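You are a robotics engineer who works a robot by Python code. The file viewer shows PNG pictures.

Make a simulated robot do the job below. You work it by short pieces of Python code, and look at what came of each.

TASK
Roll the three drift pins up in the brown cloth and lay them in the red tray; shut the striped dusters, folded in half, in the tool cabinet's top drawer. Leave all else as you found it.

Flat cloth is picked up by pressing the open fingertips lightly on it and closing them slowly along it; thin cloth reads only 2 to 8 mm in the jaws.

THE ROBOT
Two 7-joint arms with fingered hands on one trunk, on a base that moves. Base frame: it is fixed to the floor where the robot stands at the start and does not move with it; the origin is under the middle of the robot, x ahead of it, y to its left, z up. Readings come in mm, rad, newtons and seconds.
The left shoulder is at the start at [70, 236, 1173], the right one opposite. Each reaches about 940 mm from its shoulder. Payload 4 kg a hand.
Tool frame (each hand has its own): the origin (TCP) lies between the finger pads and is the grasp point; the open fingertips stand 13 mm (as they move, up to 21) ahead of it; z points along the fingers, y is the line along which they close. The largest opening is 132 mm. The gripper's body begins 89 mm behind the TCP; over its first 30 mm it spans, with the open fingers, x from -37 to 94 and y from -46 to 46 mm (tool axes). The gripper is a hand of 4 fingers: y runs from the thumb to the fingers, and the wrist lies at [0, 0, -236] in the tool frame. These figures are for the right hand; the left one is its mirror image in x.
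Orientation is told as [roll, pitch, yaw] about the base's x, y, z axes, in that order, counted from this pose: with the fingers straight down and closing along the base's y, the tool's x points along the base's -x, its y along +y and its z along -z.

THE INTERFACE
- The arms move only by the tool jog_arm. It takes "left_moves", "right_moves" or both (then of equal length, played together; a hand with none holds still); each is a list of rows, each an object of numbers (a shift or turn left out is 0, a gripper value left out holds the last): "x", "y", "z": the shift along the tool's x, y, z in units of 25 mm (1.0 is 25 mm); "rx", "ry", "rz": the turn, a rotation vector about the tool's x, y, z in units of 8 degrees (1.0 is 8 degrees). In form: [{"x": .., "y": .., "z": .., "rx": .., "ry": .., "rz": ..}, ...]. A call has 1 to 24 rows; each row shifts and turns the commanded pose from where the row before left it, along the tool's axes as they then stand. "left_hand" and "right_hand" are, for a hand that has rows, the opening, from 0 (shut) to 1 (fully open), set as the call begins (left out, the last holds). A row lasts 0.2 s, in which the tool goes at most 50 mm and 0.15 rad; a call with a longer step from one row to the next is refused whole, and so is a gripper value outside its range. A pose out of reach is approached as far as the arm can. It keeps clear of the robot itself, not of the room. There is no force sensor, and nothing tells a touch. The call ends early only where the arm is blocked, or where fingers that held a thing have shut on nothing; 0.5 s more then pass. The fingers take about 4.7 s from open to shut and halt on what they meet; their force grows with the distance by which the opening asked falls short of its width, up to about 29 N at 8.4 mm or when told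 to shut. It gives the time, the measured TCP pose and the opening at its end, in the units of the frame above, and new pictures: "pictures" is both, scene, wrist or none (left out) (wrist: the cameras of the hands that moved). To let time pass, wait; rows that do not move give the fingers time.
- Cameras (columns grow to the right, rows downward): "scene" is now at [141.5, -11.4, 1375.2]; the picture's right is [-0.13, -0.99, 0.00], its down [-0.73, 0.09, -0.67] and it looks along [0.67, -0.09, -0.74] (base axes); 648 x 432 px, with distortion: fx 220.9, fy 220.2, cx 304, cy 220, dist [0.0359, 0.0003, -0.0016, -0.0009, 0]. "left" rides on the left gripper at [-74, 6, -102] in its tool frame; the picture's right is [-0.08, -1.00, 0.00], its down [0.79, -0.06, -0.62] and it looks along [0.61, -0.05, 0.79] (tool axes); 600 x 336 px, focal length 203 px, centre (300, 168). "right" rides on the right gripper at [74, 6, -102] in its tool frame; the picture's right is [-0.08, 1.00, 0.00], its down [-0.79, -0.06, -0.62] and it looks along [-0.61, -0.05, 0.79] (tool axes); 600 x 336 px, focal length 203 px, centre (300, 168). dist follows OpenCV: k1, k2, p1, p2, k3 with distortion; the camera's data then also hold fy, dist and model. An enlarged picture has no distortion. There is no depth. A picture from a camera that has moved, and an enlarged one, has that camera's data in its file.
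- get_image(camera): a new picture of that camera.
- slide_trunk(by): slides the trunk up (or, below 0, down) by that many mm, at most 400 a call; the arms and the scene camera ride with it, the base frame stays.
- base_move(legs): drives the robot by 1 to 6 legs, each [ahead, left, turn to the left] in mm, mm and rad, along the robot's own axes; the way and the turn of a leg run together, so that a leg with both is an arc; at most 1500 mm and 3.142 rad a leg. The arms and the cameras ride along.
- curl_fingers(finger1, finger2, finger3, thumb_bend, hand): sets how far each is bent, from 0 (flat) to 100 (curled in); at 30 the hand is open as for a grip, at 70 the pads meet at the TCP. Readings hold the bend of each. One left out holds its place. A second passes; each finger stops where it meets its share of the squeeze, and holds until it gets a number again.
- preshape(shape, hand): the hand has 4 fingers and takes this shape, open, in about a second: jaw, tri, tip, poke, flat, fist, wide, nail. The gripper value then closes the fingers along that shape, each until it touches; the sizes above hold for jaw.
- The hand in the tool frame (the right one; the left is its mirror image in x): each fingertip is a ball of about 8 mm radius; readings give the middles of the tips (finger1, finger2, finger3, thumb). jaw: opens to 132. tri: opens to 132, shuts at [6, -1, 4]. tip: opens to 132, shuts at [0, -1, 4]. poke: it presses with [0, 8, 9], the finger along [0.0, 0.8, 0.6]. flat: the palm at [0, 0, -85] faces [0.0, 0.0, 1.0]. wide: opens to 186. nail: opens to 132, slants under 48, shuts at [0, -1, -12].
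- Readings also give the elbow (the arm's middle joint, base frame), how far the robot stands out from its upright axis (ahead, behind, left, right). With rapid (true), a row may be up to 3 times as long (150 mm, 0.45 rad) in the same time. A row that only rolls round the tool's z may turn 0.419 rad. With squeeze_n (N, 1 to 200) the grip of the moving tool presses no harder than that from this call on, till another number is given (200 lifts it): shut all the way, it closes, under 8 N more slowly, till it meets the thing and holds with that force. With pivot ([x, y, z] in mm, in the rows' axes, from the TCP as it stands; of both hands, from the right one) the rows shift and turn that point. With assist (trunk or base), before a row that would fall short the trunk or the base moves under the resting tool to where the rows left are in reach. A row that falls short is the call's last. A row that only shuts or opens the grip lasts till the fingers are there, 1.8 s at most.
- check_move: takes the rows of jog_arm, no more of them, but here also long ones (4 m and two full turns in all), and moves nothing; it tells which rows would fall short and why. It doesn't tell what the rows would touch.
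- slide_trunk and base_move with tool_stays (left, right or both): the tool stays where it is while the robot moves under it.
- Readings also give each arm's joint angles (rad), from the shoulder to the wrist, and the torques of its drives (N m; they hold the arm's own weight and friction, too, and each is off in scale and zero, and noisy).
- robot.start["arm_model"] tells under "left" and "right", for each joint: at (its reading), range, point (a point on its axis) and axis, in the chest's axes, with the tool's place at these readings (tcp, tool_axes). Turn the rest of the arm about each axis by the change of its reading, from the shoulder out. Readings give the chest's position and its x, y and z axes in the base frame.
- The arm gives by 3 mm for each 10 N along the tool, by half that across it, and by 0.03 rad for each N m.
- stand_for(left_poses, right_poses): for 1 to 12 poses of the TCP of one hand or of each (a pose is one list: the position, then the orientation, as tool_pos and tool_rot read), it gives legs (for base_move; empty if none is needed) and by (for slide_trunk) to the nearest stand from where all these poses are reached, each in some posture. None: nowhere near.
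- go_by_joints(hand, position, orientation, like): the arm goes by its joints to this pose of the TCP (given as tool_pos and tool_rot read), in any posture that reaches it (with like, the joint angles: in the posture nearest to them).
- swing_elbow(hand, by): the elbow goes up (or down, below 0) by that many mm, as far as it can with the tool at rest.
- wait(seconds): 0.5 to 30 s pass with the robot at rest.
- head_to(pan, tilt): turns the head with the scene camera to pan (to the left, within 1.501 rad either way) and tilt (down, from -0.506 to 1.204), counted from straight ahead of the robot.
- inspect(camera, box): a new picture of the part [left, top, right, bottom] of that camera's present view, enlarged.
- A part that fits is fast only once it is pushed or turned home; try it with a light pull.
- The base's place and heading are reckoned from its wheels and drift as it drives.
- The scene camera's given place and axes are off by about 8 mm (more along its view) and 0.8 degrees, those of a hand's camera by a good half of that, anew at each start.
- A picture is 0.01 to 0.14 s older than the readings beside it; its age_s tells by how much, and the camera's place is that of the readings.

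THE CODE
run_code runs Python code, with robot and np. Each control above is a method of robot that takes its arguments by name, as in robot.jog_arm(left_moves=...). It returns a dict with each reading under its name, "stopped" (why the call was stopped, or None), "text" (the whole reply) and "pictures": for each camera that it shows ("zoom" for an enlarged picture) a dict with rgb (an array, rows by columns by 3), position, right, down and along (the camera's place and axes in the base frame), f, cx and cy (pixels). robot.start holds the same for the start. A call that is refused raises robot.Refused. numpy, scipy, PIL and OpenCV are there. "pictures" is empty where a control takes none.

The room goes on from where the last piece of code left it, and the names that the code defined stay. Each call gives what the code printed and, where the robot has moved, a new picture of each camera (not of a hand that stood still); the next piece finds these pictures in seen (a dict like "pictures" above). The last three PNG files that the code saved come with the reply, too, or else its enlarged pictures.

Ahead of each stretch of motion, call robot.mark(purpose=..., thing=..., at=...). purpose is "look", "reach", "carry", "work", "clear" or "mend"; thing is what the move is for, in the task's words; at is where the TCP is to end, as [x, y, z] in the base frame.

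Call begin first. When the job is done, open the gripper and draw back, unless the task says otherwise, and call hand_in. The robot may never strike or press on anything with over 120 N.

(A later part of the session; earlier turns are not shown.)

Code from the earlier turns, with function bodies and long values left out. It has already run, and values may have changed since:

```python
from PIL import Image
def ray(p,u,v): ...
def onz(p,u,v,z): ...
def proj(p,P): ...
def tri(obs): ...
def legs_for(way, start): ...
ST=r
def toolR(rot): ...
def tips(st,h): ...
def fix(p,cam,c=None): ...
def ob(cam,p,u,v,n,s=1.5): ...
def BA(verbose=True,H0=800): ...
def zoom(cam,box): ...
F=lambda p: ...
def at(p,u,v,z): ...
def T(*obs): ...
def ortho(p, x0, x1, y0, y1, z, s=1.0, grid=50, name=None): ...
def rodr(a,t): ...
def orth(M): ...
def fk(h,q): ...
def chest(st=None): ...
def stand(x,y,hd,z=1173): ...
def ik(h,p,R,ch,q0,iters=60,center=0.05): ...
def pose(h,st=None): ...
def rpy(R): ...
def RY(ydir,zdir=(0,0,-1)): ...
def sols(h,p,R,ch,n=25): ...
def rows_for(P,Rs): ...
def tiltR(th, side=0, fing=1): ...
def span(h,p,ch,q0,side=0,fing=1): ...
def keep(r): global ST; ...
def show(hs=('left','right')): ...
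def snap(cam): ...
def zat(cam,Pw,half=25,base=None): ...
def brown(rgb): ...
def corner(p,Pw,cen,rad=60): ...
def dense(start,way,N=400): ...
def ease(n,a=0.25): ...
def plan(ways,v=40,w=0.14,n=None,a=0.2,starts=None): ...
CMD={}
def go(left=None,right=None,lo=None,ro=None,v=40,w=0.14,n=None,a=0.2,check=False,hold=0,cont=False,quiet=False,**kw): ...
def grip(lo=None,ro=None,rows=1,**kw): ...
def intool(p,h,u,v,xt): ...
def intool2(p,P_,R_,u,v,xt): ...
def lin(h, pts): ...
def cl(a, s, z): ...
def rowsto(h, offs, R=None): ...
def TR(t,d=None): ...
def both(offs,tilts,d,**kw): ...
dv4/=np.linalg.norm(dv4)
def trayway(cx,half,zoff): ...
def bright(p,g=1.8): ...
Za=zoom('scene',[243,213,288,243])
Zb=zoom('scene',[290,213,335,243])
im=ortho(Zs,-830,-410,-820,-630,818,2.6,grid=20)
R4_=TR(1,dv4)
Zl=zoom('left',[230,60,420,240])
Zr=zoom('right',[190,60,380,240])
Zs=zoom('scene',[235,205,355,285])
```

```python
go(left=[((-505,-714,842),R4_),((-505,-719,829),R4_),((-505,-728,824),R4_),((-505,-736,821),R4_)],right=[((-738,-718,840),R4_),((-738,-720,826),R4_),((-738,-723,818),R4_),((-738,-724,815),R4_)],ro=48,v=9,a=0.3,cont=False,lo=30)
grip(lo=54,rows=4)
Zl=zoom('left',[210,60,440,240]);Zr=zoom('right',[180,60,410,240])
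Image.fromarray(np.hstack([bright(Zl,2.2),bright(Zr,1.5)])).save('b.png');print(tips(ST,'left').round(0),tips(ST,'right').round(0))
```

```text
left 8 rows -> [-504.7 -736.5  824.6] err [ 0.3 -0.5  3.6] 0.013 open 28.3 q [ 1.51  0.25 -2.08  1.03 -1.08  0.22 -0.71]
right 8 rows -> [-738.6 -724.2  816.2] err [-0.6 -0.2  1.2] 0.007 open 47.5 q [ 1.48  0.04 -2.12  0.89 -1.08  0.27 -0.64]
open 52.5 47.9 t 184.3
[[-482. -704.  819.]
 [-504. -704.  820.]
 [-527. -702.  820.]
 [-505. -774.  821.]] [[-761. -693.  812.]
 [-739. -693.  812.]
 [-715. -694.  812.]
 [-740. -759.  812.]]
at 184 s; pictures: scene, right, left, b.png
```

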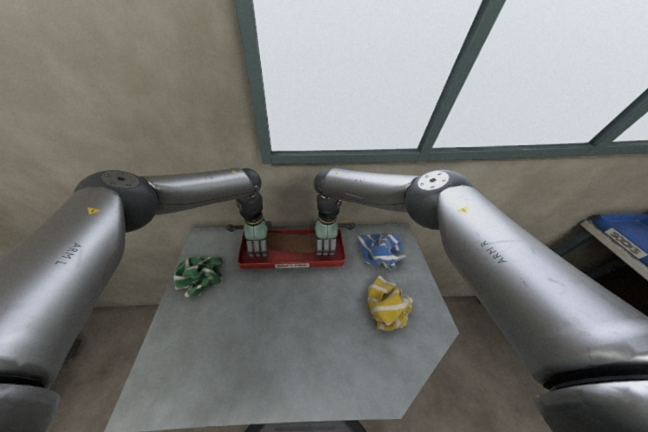

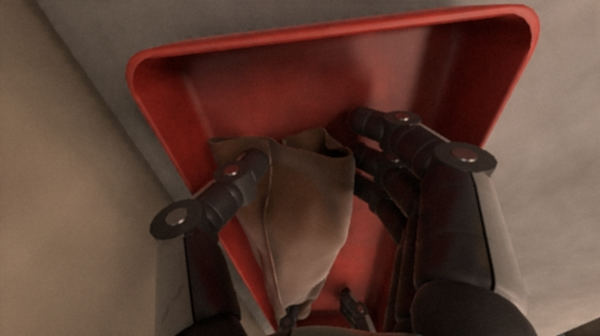

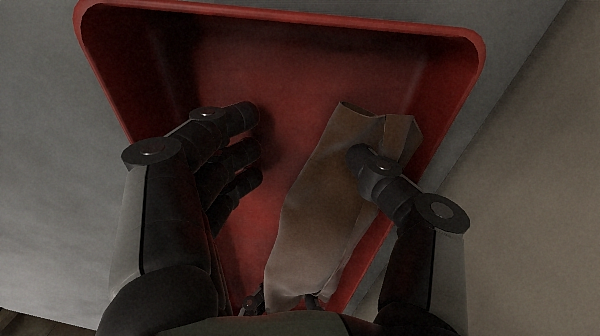

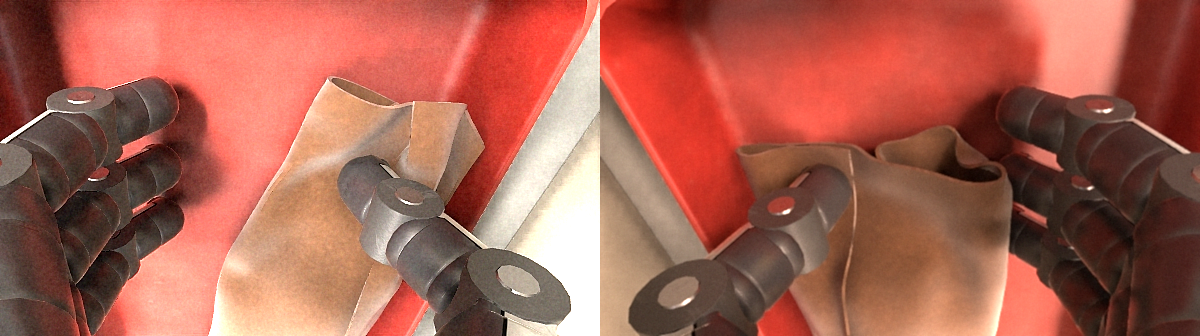

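```python
k=np.minimum(np.arange(1,14)/9,1)
keep(robot.jog_arm(left_moves=rowsto('left',[-dv4*6*s+[0,0,0.8] for s in k]),right_moves=rowsto('right',[-dv4*8*s for s in k]),left_hand=0,right_hand=0));show()
print(ST['left_fingertips'],ST['right_fingertips'])
Zl0=zoom('left',[210,60,440,240]);Zr0=zoom('right',[180,60,410,240])
robot.mark(purpose="work",thing="roll of drift pins, roll the loose end under",at=[-505,-730,870])
pL,pR=CMD['left'][0],CMD['right'][0]
go(left=[(pL+[-2,8,40],None)],right=[(pR+[2,4,40],None)],v=10,a=0.3,cont=True)
print(ST['left_fingertips'],ST['right_fingertips'])
Zl=zoom('left',[210,60,440,330]);Zr=zoom('right',[180,60,410,330]);Zs=zoom('scene',[235,200,355,280])
Image.fromarray(np.vstack([np.hstack([bright(Zl0,2.2),bright(Zr0,1.5)]),np.hstack([bright(Zl,2.2),bright(Zr,1.5)])])).save('b.png');Image.fromarray(bright(Zs)).save('s.png')
```

```text
left [-505.2 -743.   823.8] z [-0.01  0.01 -1.  ] y [0.02 1.   0.01] open 0.0 q [ 1.5   0.23 -2.09  0.98 -1.08  0.24 -0.73]
right [-738.2 -733.5  816.5] z [-0.    0.02 -1.  ] y [0.02 1.   0.02] open 0.0 q [ 1.48  0.01 -2.14  0.82 -1.08  0.31 -0.67]
t 187.4 base [-642.2, -101.8, -1.608] chest [-640.7, -103.7, 1298.9]
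[[-23.2, -14.8, -2.6], [-0.7, 6.5, 6.0], [23.0, -8.6, 1.1], [0.1, -9.3, 1.0]] [[23.0, -6.3, 1.2], [-0.6, 9.3, 7.5], [-23.7, 3.2, 4.9], [-0.3, -10.3, 3.1]]
left 5 rows -> [-506.4 -734.9  861.9] err [ 0.7 -0.9  0.1] 0.008 open 0.0 q [ 1.58  0.29 -2.05  1.11 -1.14  0.22 -0.68]
right 5 rows -> [-736.4 -728.7  853.4] err [-0.2 -0.7 -1.6] 0.01 open 0.0 q [ 1.55  0.06 -2.09  0.94 -1.14  0.29 -0.63]
[[-23.2, -14.8, -2.6], [0.3, 7.1, 7.3], [23.2, -13.4, -1.9], [-0.1, -8.6, 1.4]] [[22.9, -13.2, -3.4], [-0.4, 10.6, 6.8], [-22.9, 1.9, 4.2], [0.0, -8.4, 2.0]]
at 189 s; pictures: scene, right, left, b.png, s.png
```

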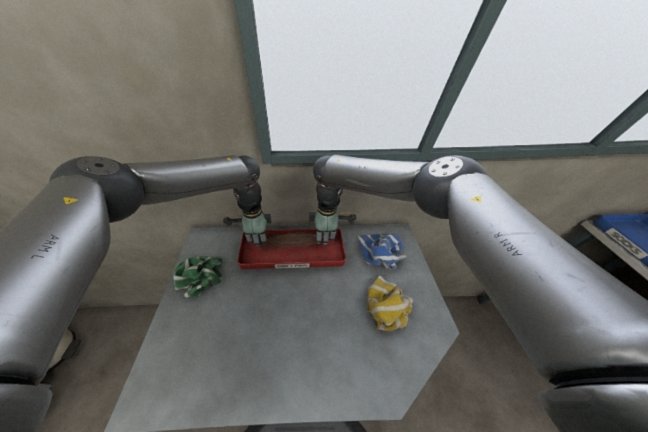

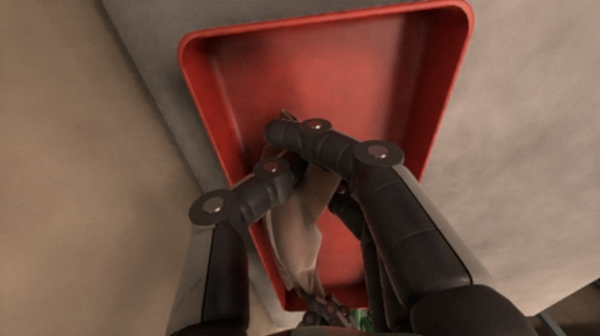

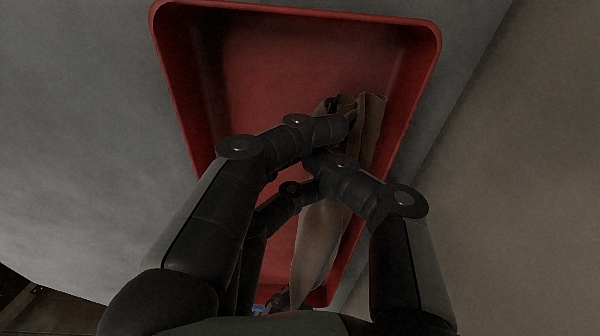

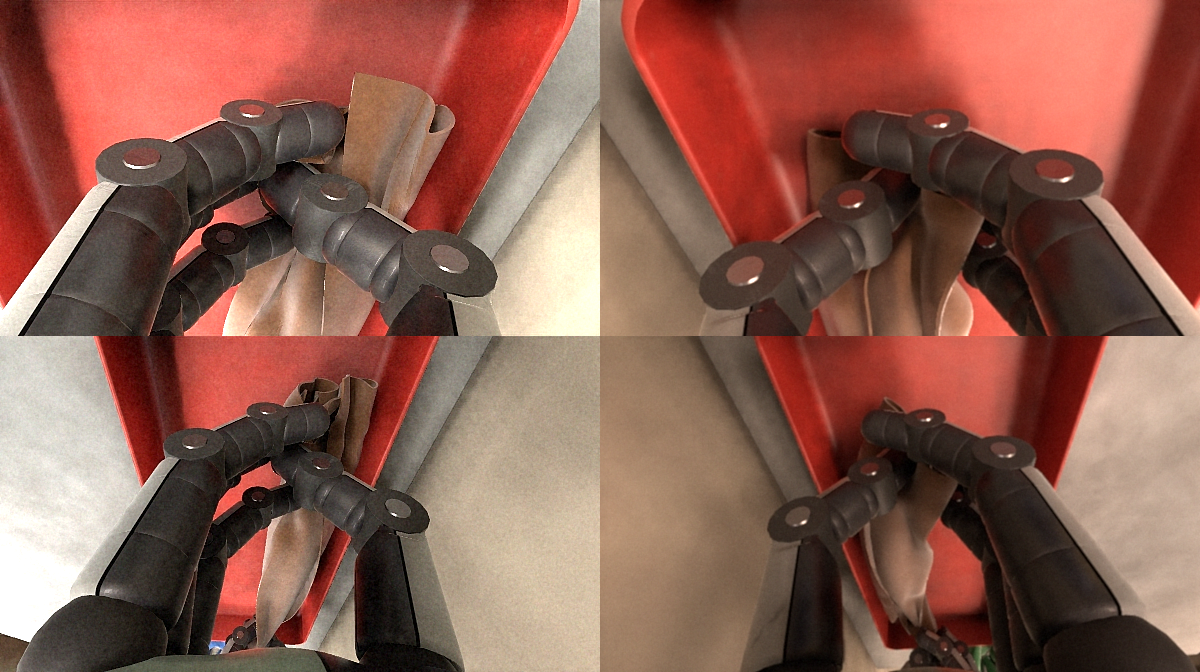

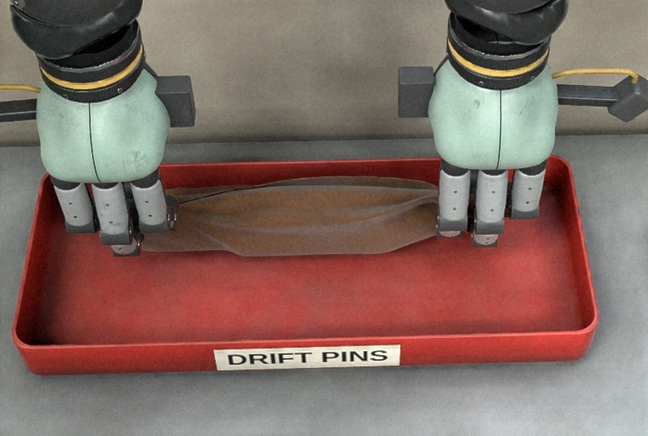

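```python
robot.mark(purpose="mend",thing="roll of drift pins, left end",at=[-512,-738,850])
go(left=[((-512,-738,852),R4_)],right=[((-737,-728,824),R4_)],lo=52,n=9,a=0.3)
Zl=zoom('left',[230,50,450,250]);Zs=zoom('scene',[235,205,355,285])
Image.fromarray(bright(Zl,2.2)).save('b.png');Image.fromarray(bright(Zs)).save('s.png')
im=ortho(Zl,-620,-440,-820,-680,816,4,grid=20);Image.fromarray(np.clip(im*2.2,0,255).astype(np.uint8)).save('m.png')
```

```text
left 9 rows -> [-511.5 -738.2  851.9] err [ 0.5 -0.2 -0.1] 0.001 open 51.4 q [ 1.56  0.25 -2.06  1.06 -1.14  0.23 -0.7 ]
right 9 rows -> [-737.1 -728.   825. ] err [-0.1  0.   1. ] 0.002 open 0.0 q [ 1.5   0.04 -2.11  0.9  -1.1   0.28 -0.65]
at 192 s; pictures: scene, right, left, b.png, s.png, m.png
```

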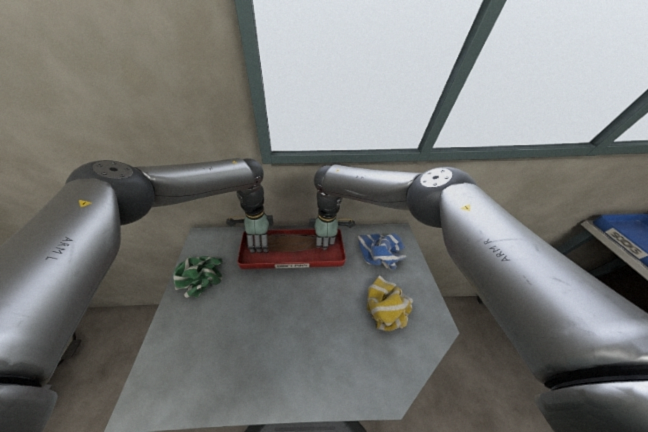

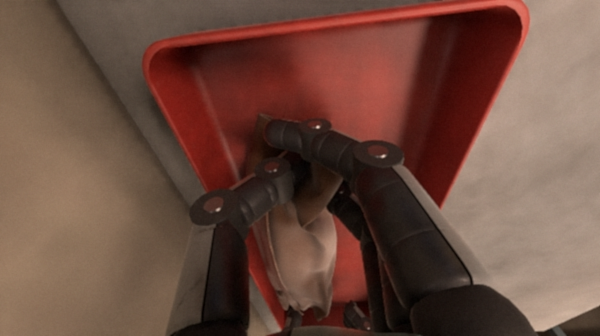

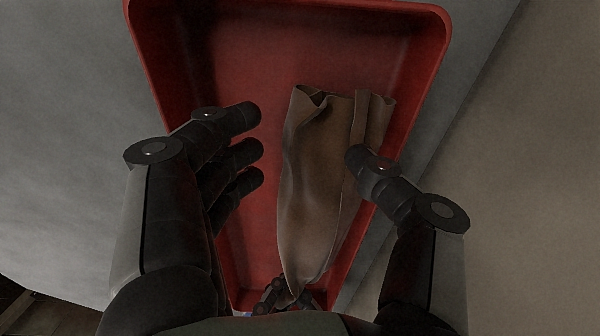

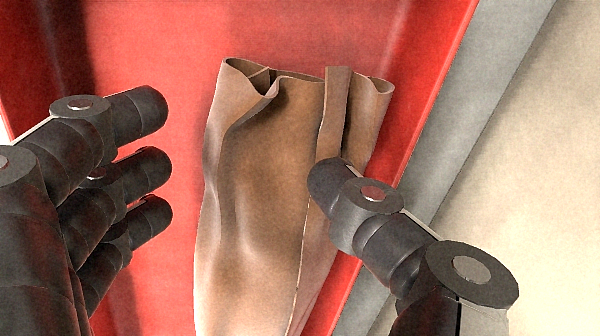

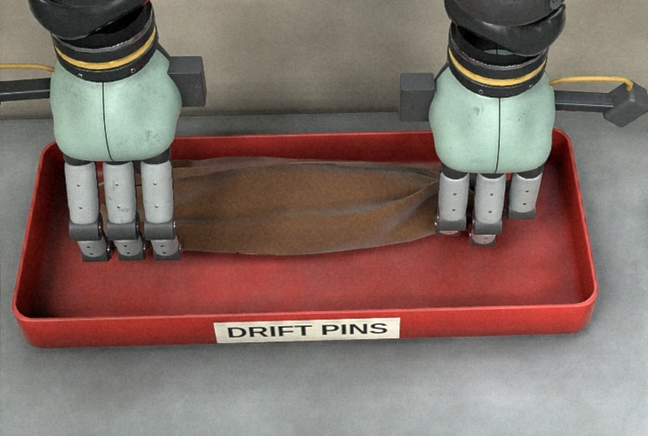

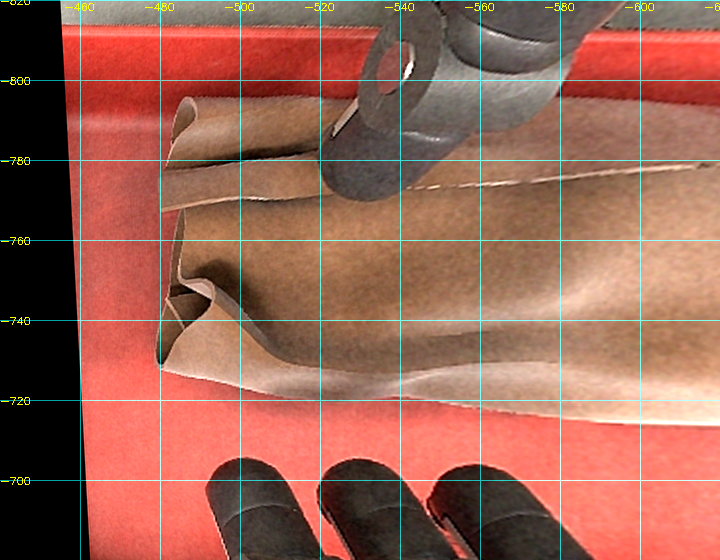

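```python
go(left=[((-515,-735,821.5),R4_)],v=10,a=0.3)
Zl0=zoom('left',[210,60,440,240])
k=np.minimum(np.arange(1,14)/9,1)
keep(robot.jog_arm(left_moves=rowsto('left',[-dv4*4*s for s in k]),left_hand=0));show(['left'])
print(ST['left_fingertips'])
Zl=zoom('left',[210,60,440,240])
Image.fromarray(np.hstack([bright(Zl0,2.2),bright(Zl,2.2)])).save('b.png')
```

```text
left 4 rows -> [-515.2 -735.4  823.7] err [-0.2 -0.4  2.2] 0.004 open 51.4 q [ 1.5   0.23 -2.07  1.01 -1.1   0.21 -0.7 ]
left [-515.7 -737.4  823.8] z [-0.    0.02 -1.  ] y [0.02 1.   0.02] open 0.4 q [ 1.5   0.22 -2.07  0.99 -1.1   0.22 -0.71]
t 198.3 base [-642.2, -101.9, -1.608] chest [-641.0, -104.1, 1298.9]
[[-23.0, -8.6, 0.3], [-0.5, 5.7, 5.5], [22.5, -5.0, 1.0], [-0.4, -11.5, 1.7]]
at 198 s; pictures: scene, left, b.png
```

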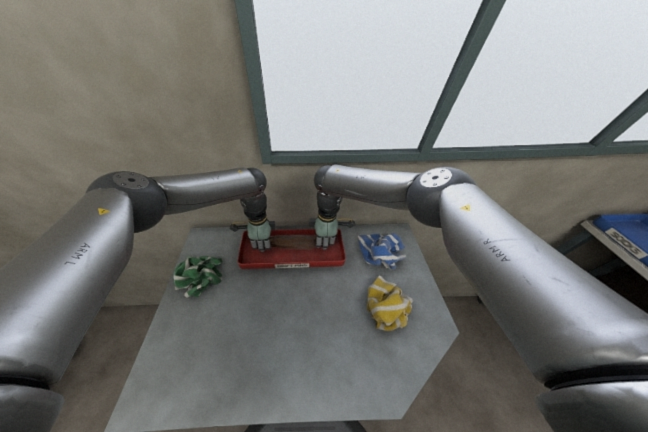

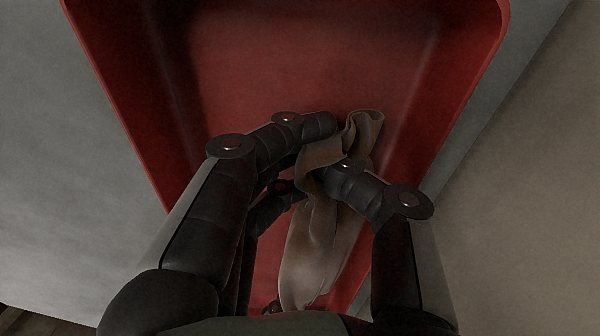

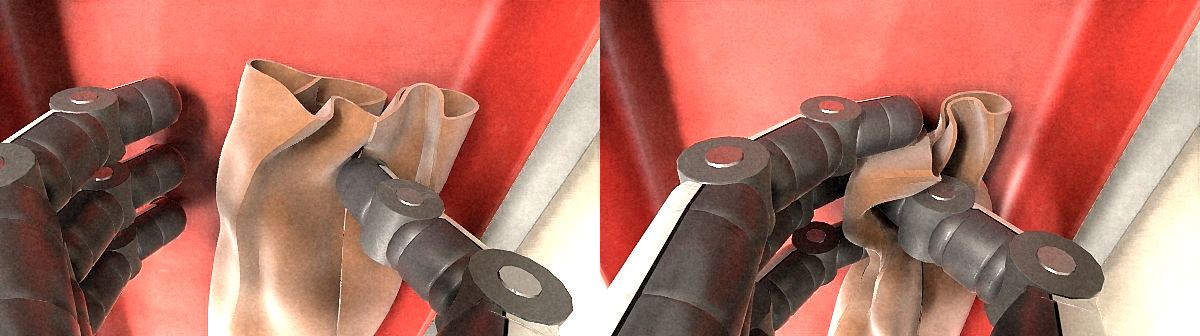

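```python
robot.mark(purpose="work",thing="roll of drift pins, roll the loose end under",at=[-516,-725,870])
go(left=[((-517,-728,868),R4_)],right=[((-735,-722,863),R4_)],v=10,a=0.3,cont=True)
print(ST['left_fingertips'],ST['right_fingertips'])
Zl=zoom('left',[210,60,440,330]);Zr=zoom('right',[180,60,410,330]);Zs=zoom('scene',[235,200,355,280])
Image.fromarray(np.hstack([bright(Zl,2.2),bright(Zr,1.5)])).save('b.png');Image.fromarray(bright(Zs)).save('s.png')
```

```text
left 6 rows -> [-517.6 -727.9  867.6] err [-0.6  0.1 -0.4] 0.003 open 0.0 q [ 1.6   0.27 -2.06  1.15 -1.14  0.22 -0.64]
right 6 rows -> [-735.4 -722.5  863.8] err [-0.4 -0.5  0.8] 0.002 open 0.0 q [ 1.57  0.1  -2.06  1.02 -1.15  0.26 -0.61]
[[-22.7, -10.0, -1.6], [0.0, 8.1, 6.8], [23.3, -6.7, 0.4], [-0.1, -10.8, 1.6]] [[22.9, -13.2, -3.4], [0.8, 12.1, 7.7], [-23.0, 1.6, 3.4], [0.3, -6.7, 1.8]]
at 200 s; pictures: scene, right, left, b.png, s.png
```

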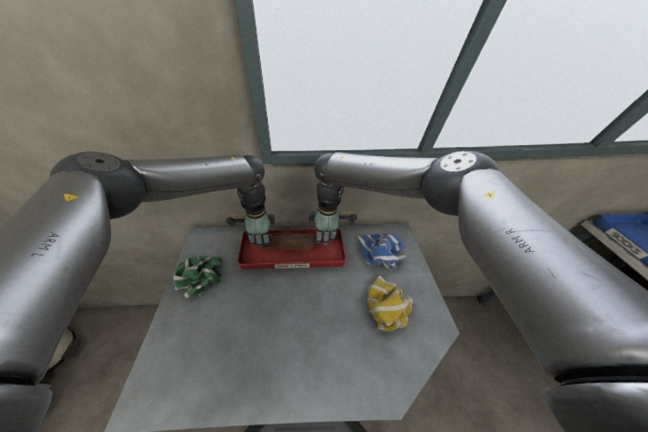

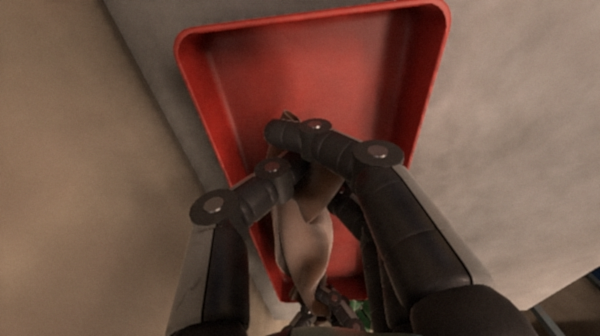

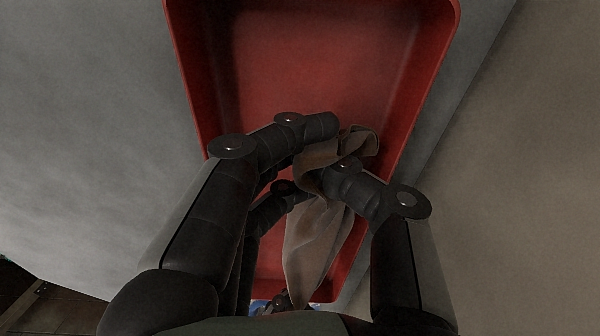

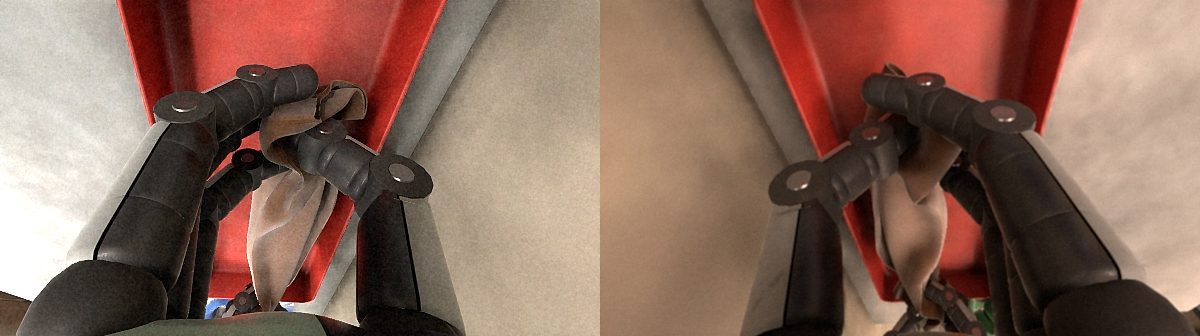

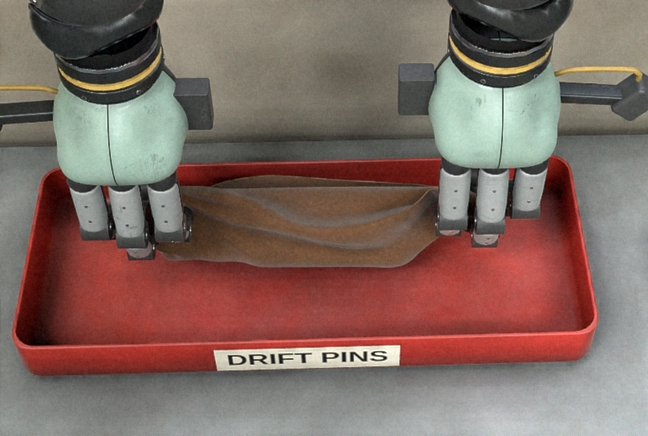

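```python
go(left=[((-517,-688,925),TR(-6,dv4))],right=[((-734,-682,920),TR(-6,dv4))],v=22,a=0.3,cont=True)
print(ST['left_fingertips'],ST['right_fingertips'])
Zl=zoom('left',[210,90,440,330]);Zr=zoom('right',[180,90,410,330]);Zs=zoom('scene',[235,195,355,275])
Image.fromarray(np.hstack([bright(Zl,2.2),bright(Zr,1.5)])).save('b.png');Image.fromarray(bright(Zs)).save('s.png')
```

```text
left 4 rows -> [-517.3 -687.5  925.5] err [-0.3  0.5  0.5] 0.007 open 0.0 q [ 1.71  0.45 -1.98  1.58 -1.18  0.03 -0.43]
right 4 rows -> [-734.3 -681.8  921. ] err [-0.3  0.2  1. ] 0.003 open 0.0 q [ 1.7   0.28 -1.98  1.49 -1.17  0.05 -0.36]
[[-23.4, -13.1, -2.3], [0.6, 10.0, 8.9], [22.3, -10.3, -1.1], [0.0, -6.8, 1.6]] [[22.9, -13.2, -3.4], [0.8, 12.1, 7.7], [-23.0, 1.6, 3.4], [0.3, -6.7, 1.8]]
at 202 s; pictures: scene, right, left, b.png, s.png
```

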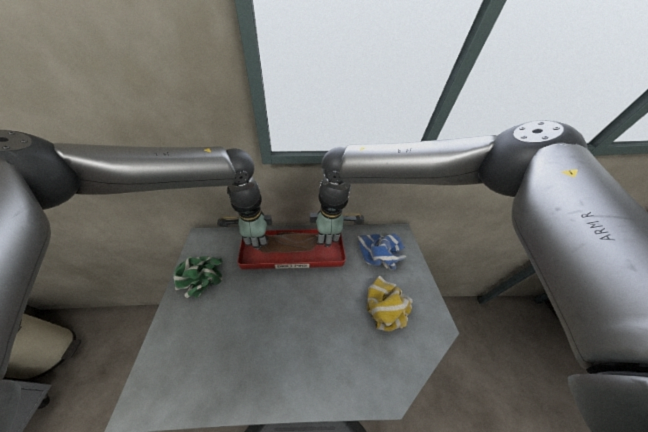

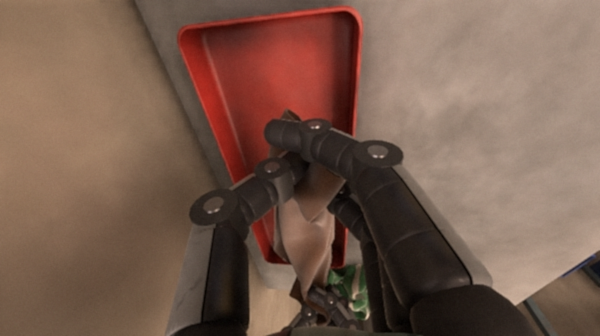

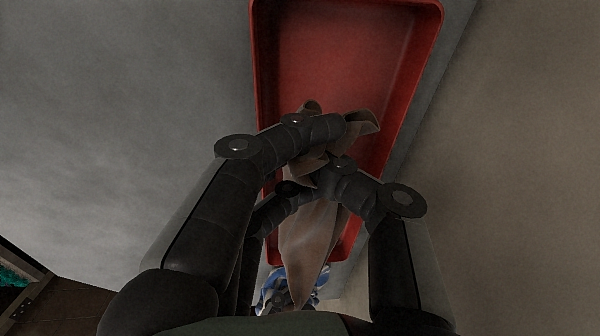

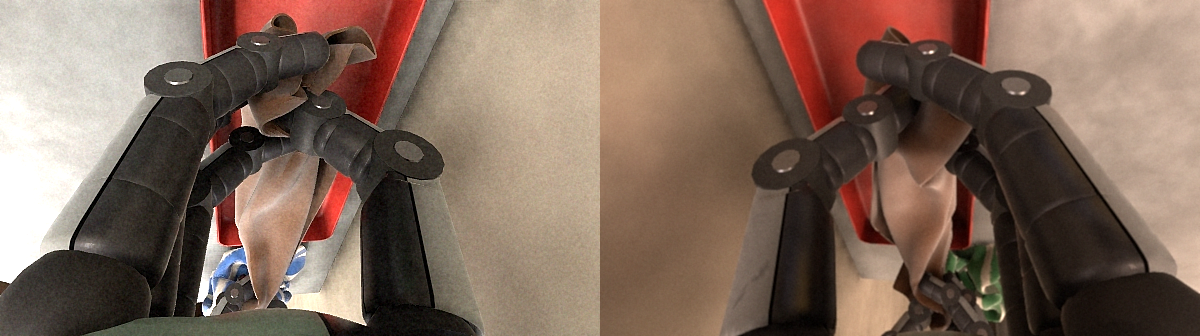

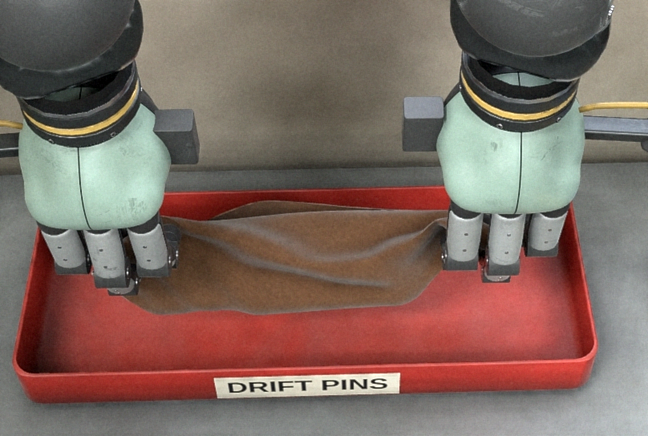

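```python
robot.mark(purpose="work",thing="roll of drift pins, a further half turn in the tray",at=[-514,-708,828])
def two(pts,half=108.5,cx=-623,**kw):
    return go(left=[((cx+half,y-3,z+5),TR(t,dv4)) for y,z,t in pts],right=[((cx-half,y+2,z),TR(t,dv4)) for y,z,t in pts],cont=True,**kw)
two([(-725,900,-6),(-752,872,-6),(-752,855,-6)],v=22,a=0.3)
Zs0=zoom('scene',[235,200,355,280])
two([(-735,842,-10),(-705,826,-12)],v=12,a=0.3)
print(ST['left_fingertips'],ST['right_fingertips'])
Zl=zoom('left',[210,60,440,330]);Zr=zoom('right',[180,60,410,330]);Zs=zoom('scene',[235,205,355,285])
Image.fromarray(np.hstack([bright(Zl,2.2),bright(Zr,1.5)])).save('b.png');Image.fromarray(np.hstack([bright(Zs0),bright(Zs)])).save('s.png')
```

```text
left 6 rows -> [-515.  -754.4  860.2] err [-0.5  0.6  0.2] 0.007 open 0.0 q [ 1.57  0.3  -2.04  1.16 -1.07  0.1  -0.65]
right 6 rows -> [-731.3 -750.6  856.2] err [ 0.2 -0.6  1.2] 0.004 open 0.0 q [ 1.56  0.1  -2.07  1.03 -1.06  0.14 -0.59]
left 6 rows -> [-514.1 -707.5  831.6] err [0.4 0.5 0.6] 0.006 open 0.0 q [ 1.53  0.43 -2.04  1.48 -0.98 -0.18 -0.51]
right 6 rows -> [-731.9 -704.   827.4] err [-0.4 -1.   1.4] 0.009 open 0.0 q [ 1.52  0.23 -2.05  1.37 -0.98 -0.14 -0.44]
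[[-23.4, -13.1, -2.3], [0.6, 10.0, 8.9], [22.9, -11.1, -2.0], [0.1, -6.2, 0.5]] [[22.9, -13.2, -3.4], [0.8, 12.1, 7.7], [-23.0, 1.6, 3.4], [0.3, -6.7, 1.8]]
at 206 s; pictures: scene, right, left, b.png, s.png
```

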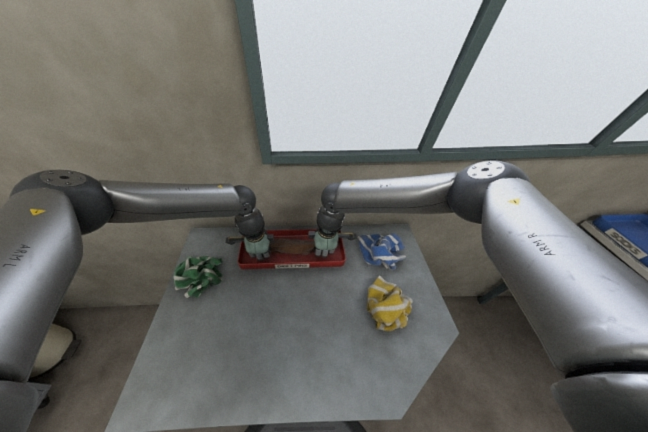

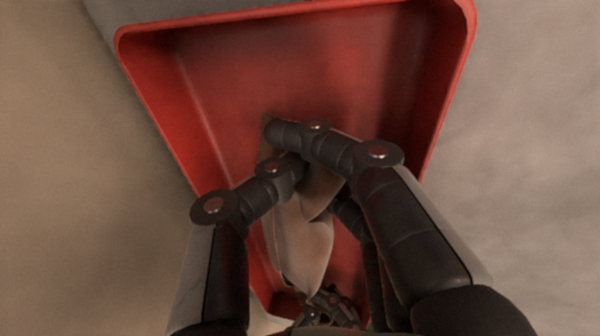

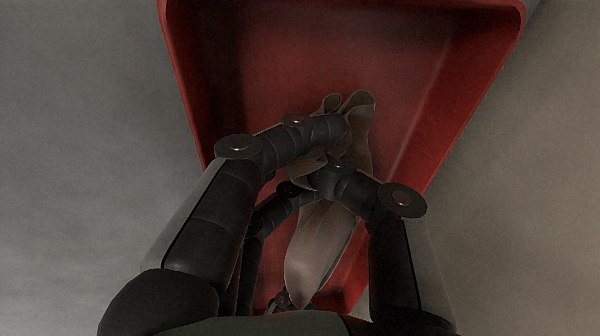

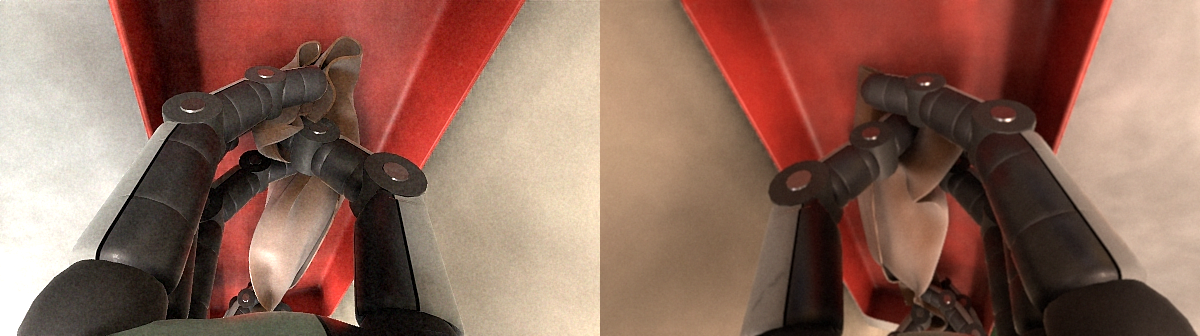

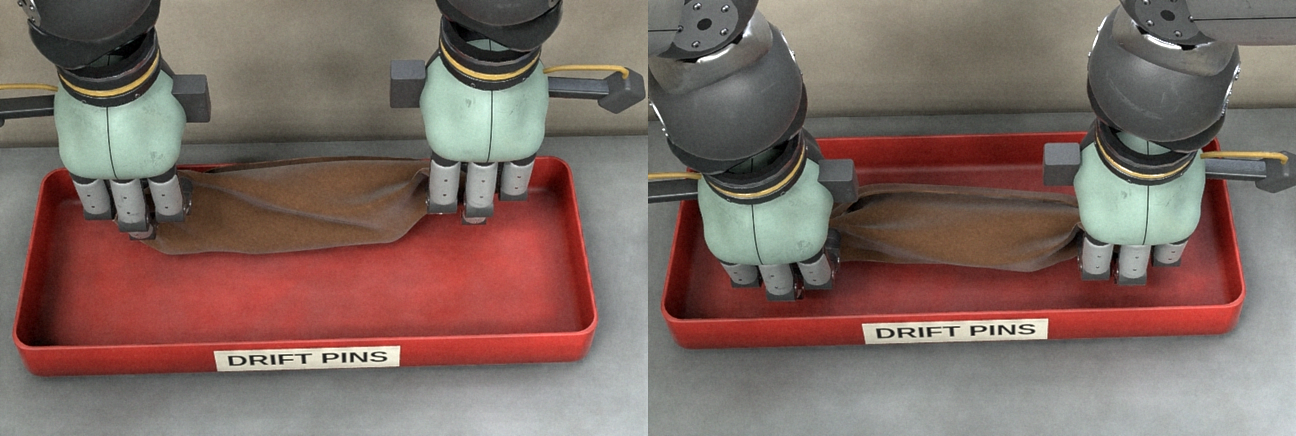

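```python
robot.mark(purpose="clear",thing="roll of drift pins",at=[-514,-715,875])
two([(-706,828,-4)],lo=44,ro=44,n=8)
two([(-708,850,-2),(-720,874,0)],v=20,a=0.3,half=115)
Zl=zoom('left',[230,60,440,320]);Zr=zoom('right',[170,60,380,320]);Zs=zoom('scene',[235,205,355,285])
Image.fromarray(np.hstack([bright(Zl,2.2),bright(Zr,1.5)])).save('b.png');Image.fromarray(bright(Zs)).save('s.png')
```

```text
left 8 rows -> [-514.7 -708.4  834.1] err [-0.2  0.6  1.1] 0.006 open 44.3 q [ 1.53  0.36 -2.03  1.31 -1.07  0.02 -0.57]
right 8 rows -> [-731.1 -705.2  828.9] err [ 0.4 -1.2  0.9] 0.009 open 44.5 q [ 1.52  0.17 -2.04  1.19 -1.05  0.06 -0.52]
left 3 rows -> [-507.8 -723.1  879.4] err [ 0.2 -0.1  0.4] 0.006 open 44.1 q [ 1.62  0.32 -2.05  1.23 -1.14  0.2  -0.62]
right 3 rows -> [-737.6 -718.9  874.8] err [ 0.4 -0.9  0.8] 0.008 open 44.5 q [ 1.59  0.13 -2.05  1.1  -1.14  0.23 -0.58]
at 209 s; pictures: scene, right, left, b.png, s.png
```

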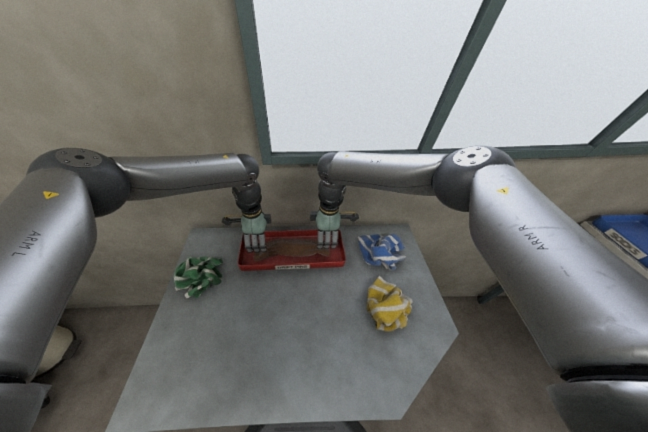

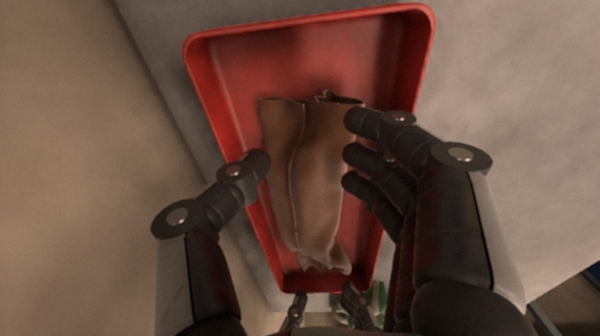

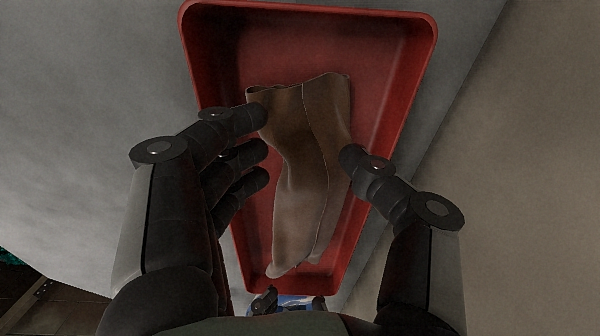

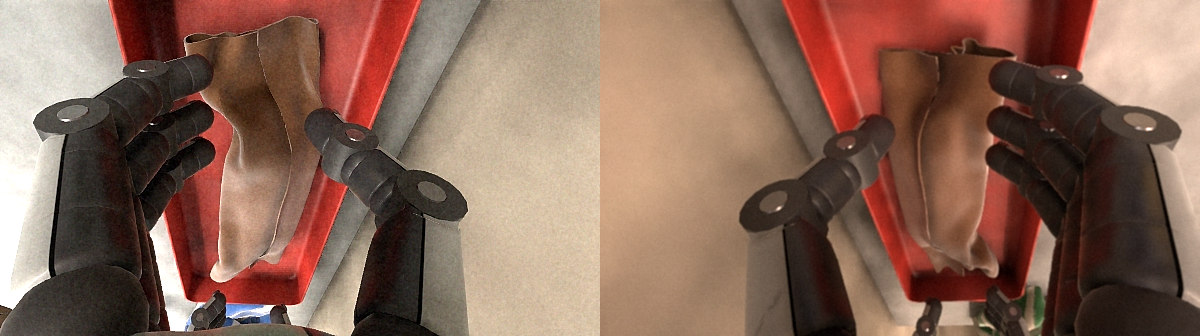

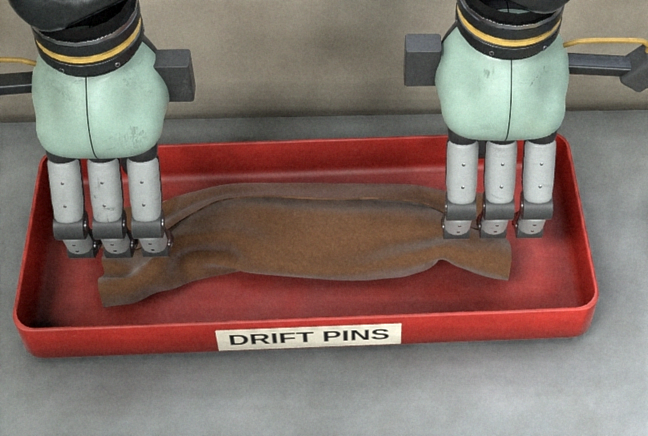

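```python
a=ortho(Zl,-620,-440,-820,-640,818,3.4,grid=20);b=ortho(Zr,-810,-630,-820,-640,812,3.4,grid=20)
Image.fromarray(np.hstack([np.clip(a*2.2,0,255),np.clip(b*1.5,0,255)]).astype(np.uint8)).save('m.png')
im=ortho(Zs,-830,-410,-820,-630,836,2.6,grid=20);Image.fromarray(np.clip(im*1.8,0,255).astype(np.uint8)).save('a.png')
```

```text
at 209 s; pictures: m.png, a.png
```

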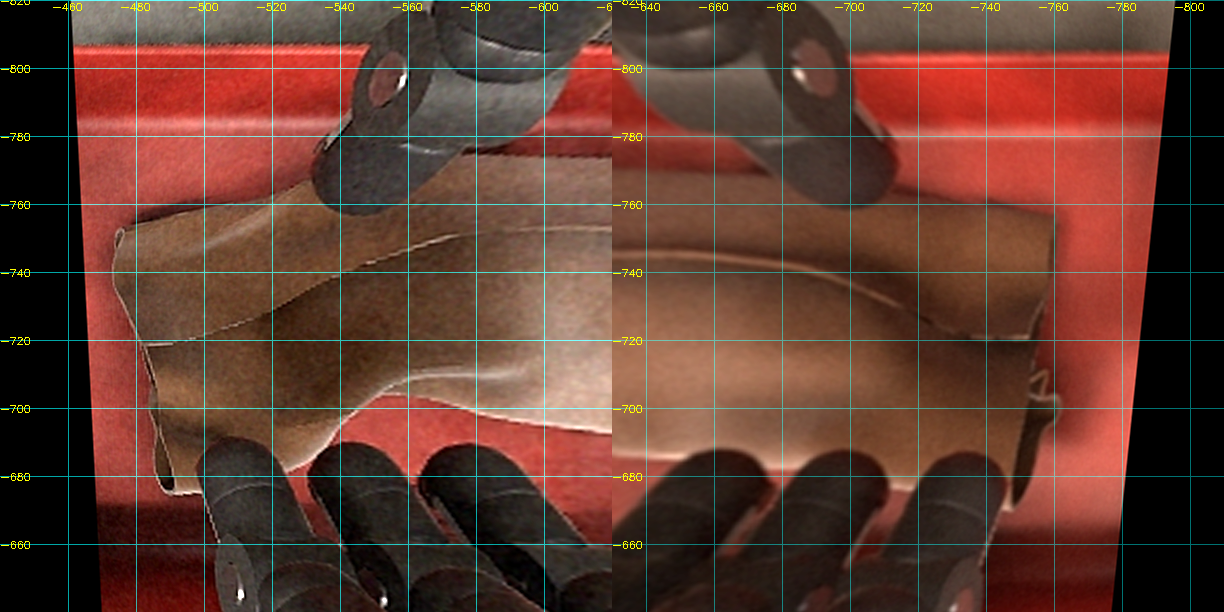

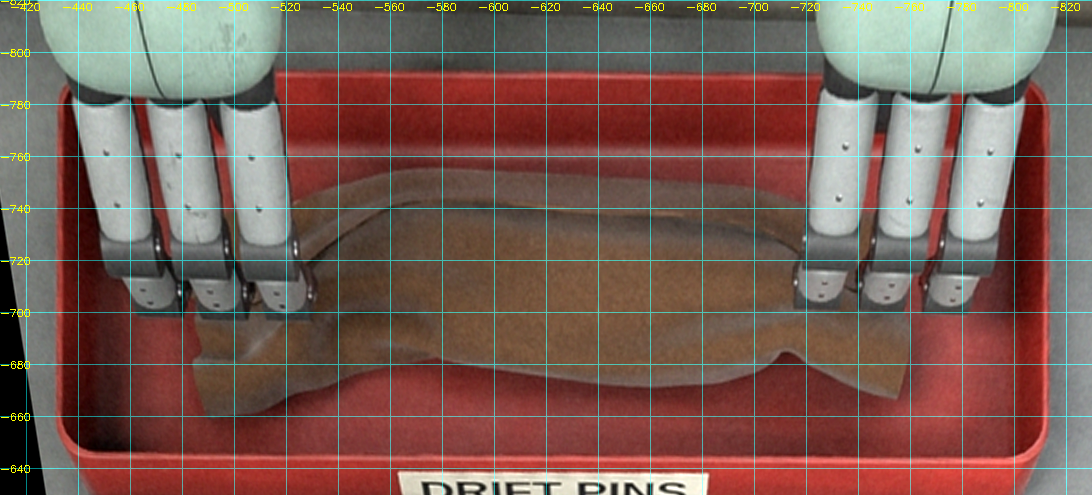

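```python
robot.mark(purpose="work",thing="brown cloth, spread the loose end",at=[-505,-733,822])
R5=TR(2.5,dv4)
go(left=[((-505,-711,845),R5),((-505,-711,822.5),R5)],right=[((-738,-709,840),R5),((-738,-709,815.3),R5)],lo=20,ro=20,v=13,a=0.35)
Zl0=zoom('left',[220,60,440,240]);Zr0=zoom('right',[170,60,390,240])
k=np.minimum(np.arange(1,10)/8,1)
keep(robot.jog_arm(left_moves=rowsto('left',[-dv4*22*s for s in k]),right_moves=rowsto('right',[-dv4*20*s for s in k]),left_hand=64/132,right_hand=60/132));show()
Zl=zoom('left',[220,60,440,240]);Zr=zoom('right',[170,60,390,240]);Zs=zoom('scene',[235,205,355,285])
Image.fromarray(np.vstack([np.hstack([bright(Zl0,2.2),bright(Zr0,1.5)]),np.hstack([bright(Zl,2.2),bright(Zr,1.5)])])).save('b.png');Image.fromarray(bright(Zs)).save('s.png')
```

```text
left 6 rows -> [-505.1 -711.   824.5] err [-0.1  0.   2. ] 0.008 open 19.9 q [ 1.52  0.29 -2.08  1.14 -1.09  0.19 -0.66]
right 6 rows -> [-738.9 -709.8  816.2] err [-0.9 -0.8  0.9] 0.005 open 18.3 q [ 1.48  0.07 -2.1   0.95 -1.09  0.26 -0.63]
left [-505.8 -732.3  822.9] z [-0.    0.04 -1.  ] y [0.02 1.   0.04] open 29.4 q [ 1.5   0.23 -2.1   1.   -1.09  0.25 -0.72]
right [-738.4 -729.6  816.4] z [ 0.    0.04 -1.  ] y [0.02 1.   0.04] open 34.9 q [ 1.47  0.   -2.14  0.79 -1.09  0.33 -0.69]
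t 213.3 base [-642.2, -101.8, -1.608] chest [-640.7, -104.5, 1301.9]
at 213 s; pictures: scene, right, left, b.png, s.png
```

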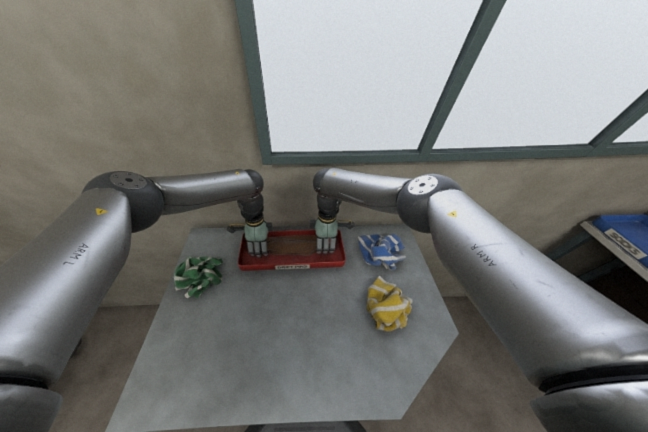

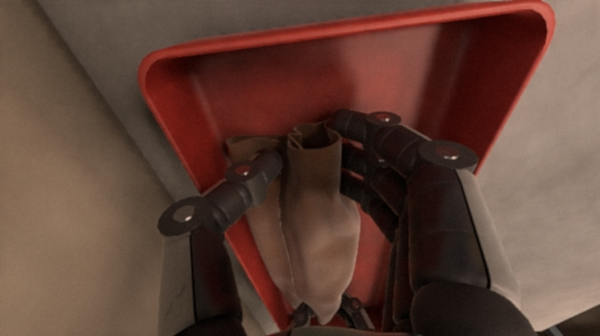

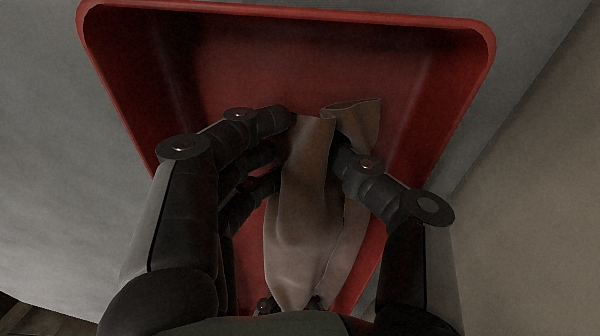

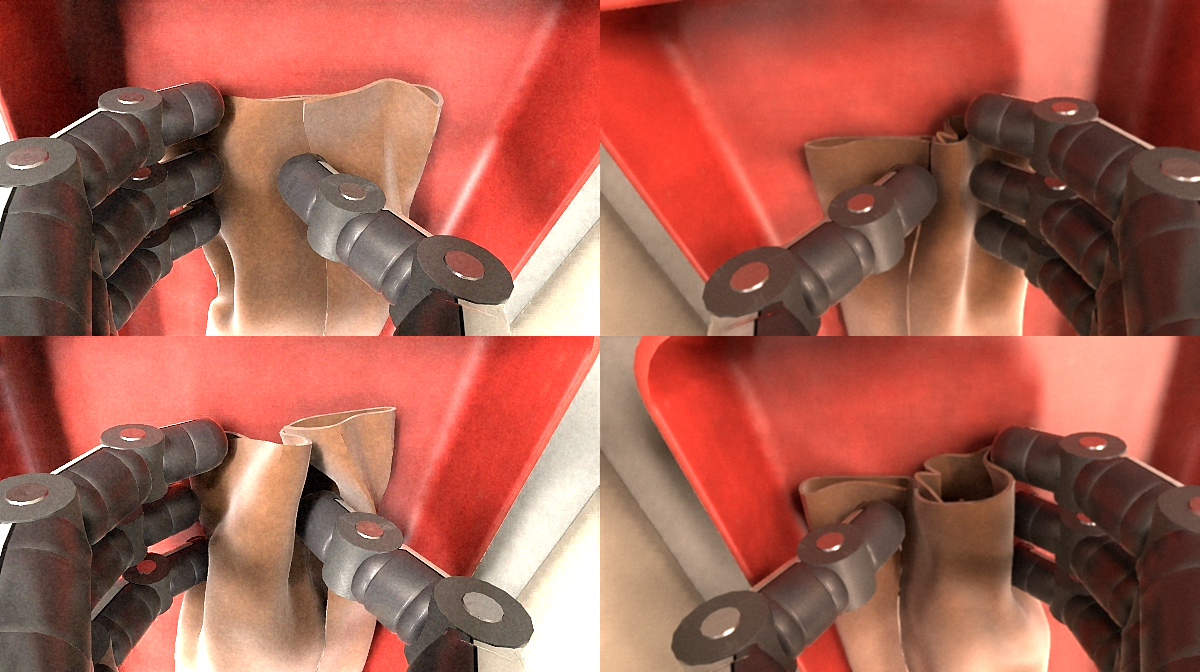

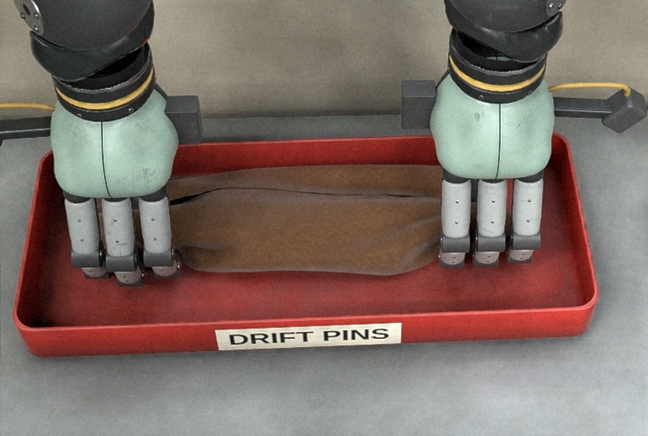

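```python
print(tips(ST,'left').round(0),tips(ST,'right').round(0))
robot.mark(purpose="mend",thing="roll of drift pins, by its ends",at=[-508,-730,827])
R6=TR(-6,dv4)
go(left=[((-507,-731,827),R6)],right=[((-736,-727,819.5),R6)],lo=33,ro=34,n=3,cont=True)
print(tips(ST,'left').round(0),tips(ST,'right').round(0))
Zl=zoom('left',[220,60,440,240]);Zr=zoom('right',[170,60,390,240])
Image.fromarray(np.hstack([bright(Zl,2.4),bright(Zr,1.8)])).save('b.png')
```

```text
[[-483. -716.  819.]
 [-504. -707.  820.]
 [-528. -714.  819.]
 [-507. -756.  820.]] [[-761. -706.  812.]
 [-738. -705.  812.]
 [-714. -705.  813.]
 [-738. -754.  813.]]
left 3 rows -> [-506.5 -730.6  827.3] err [0.5 0.4 0.3] 0.006 open 32.3 q [ 1.53  0.34 -2.07  1.25 -1.01  0.02 -0.61]
right 3 rows -> [-736.4 -727.3  819.5] err [-0.4 -0.3  0. ] 0.007 open 35.1 q [ 1.5   0.13 -2.08  1.1  -1.02  0.06 -0.55]
[[-483. -708.  820.]
 [-506. -707.  819.]
 [-529. -707.  819.]
 [-507. -756.  826.]] [[-759. -703.  812.]
 [-736. -703.  812.]
 [-712. -704.  812.]
 [-737. -754.  820.]]
at 214 s; pictures: scene, right, left, b.png
```

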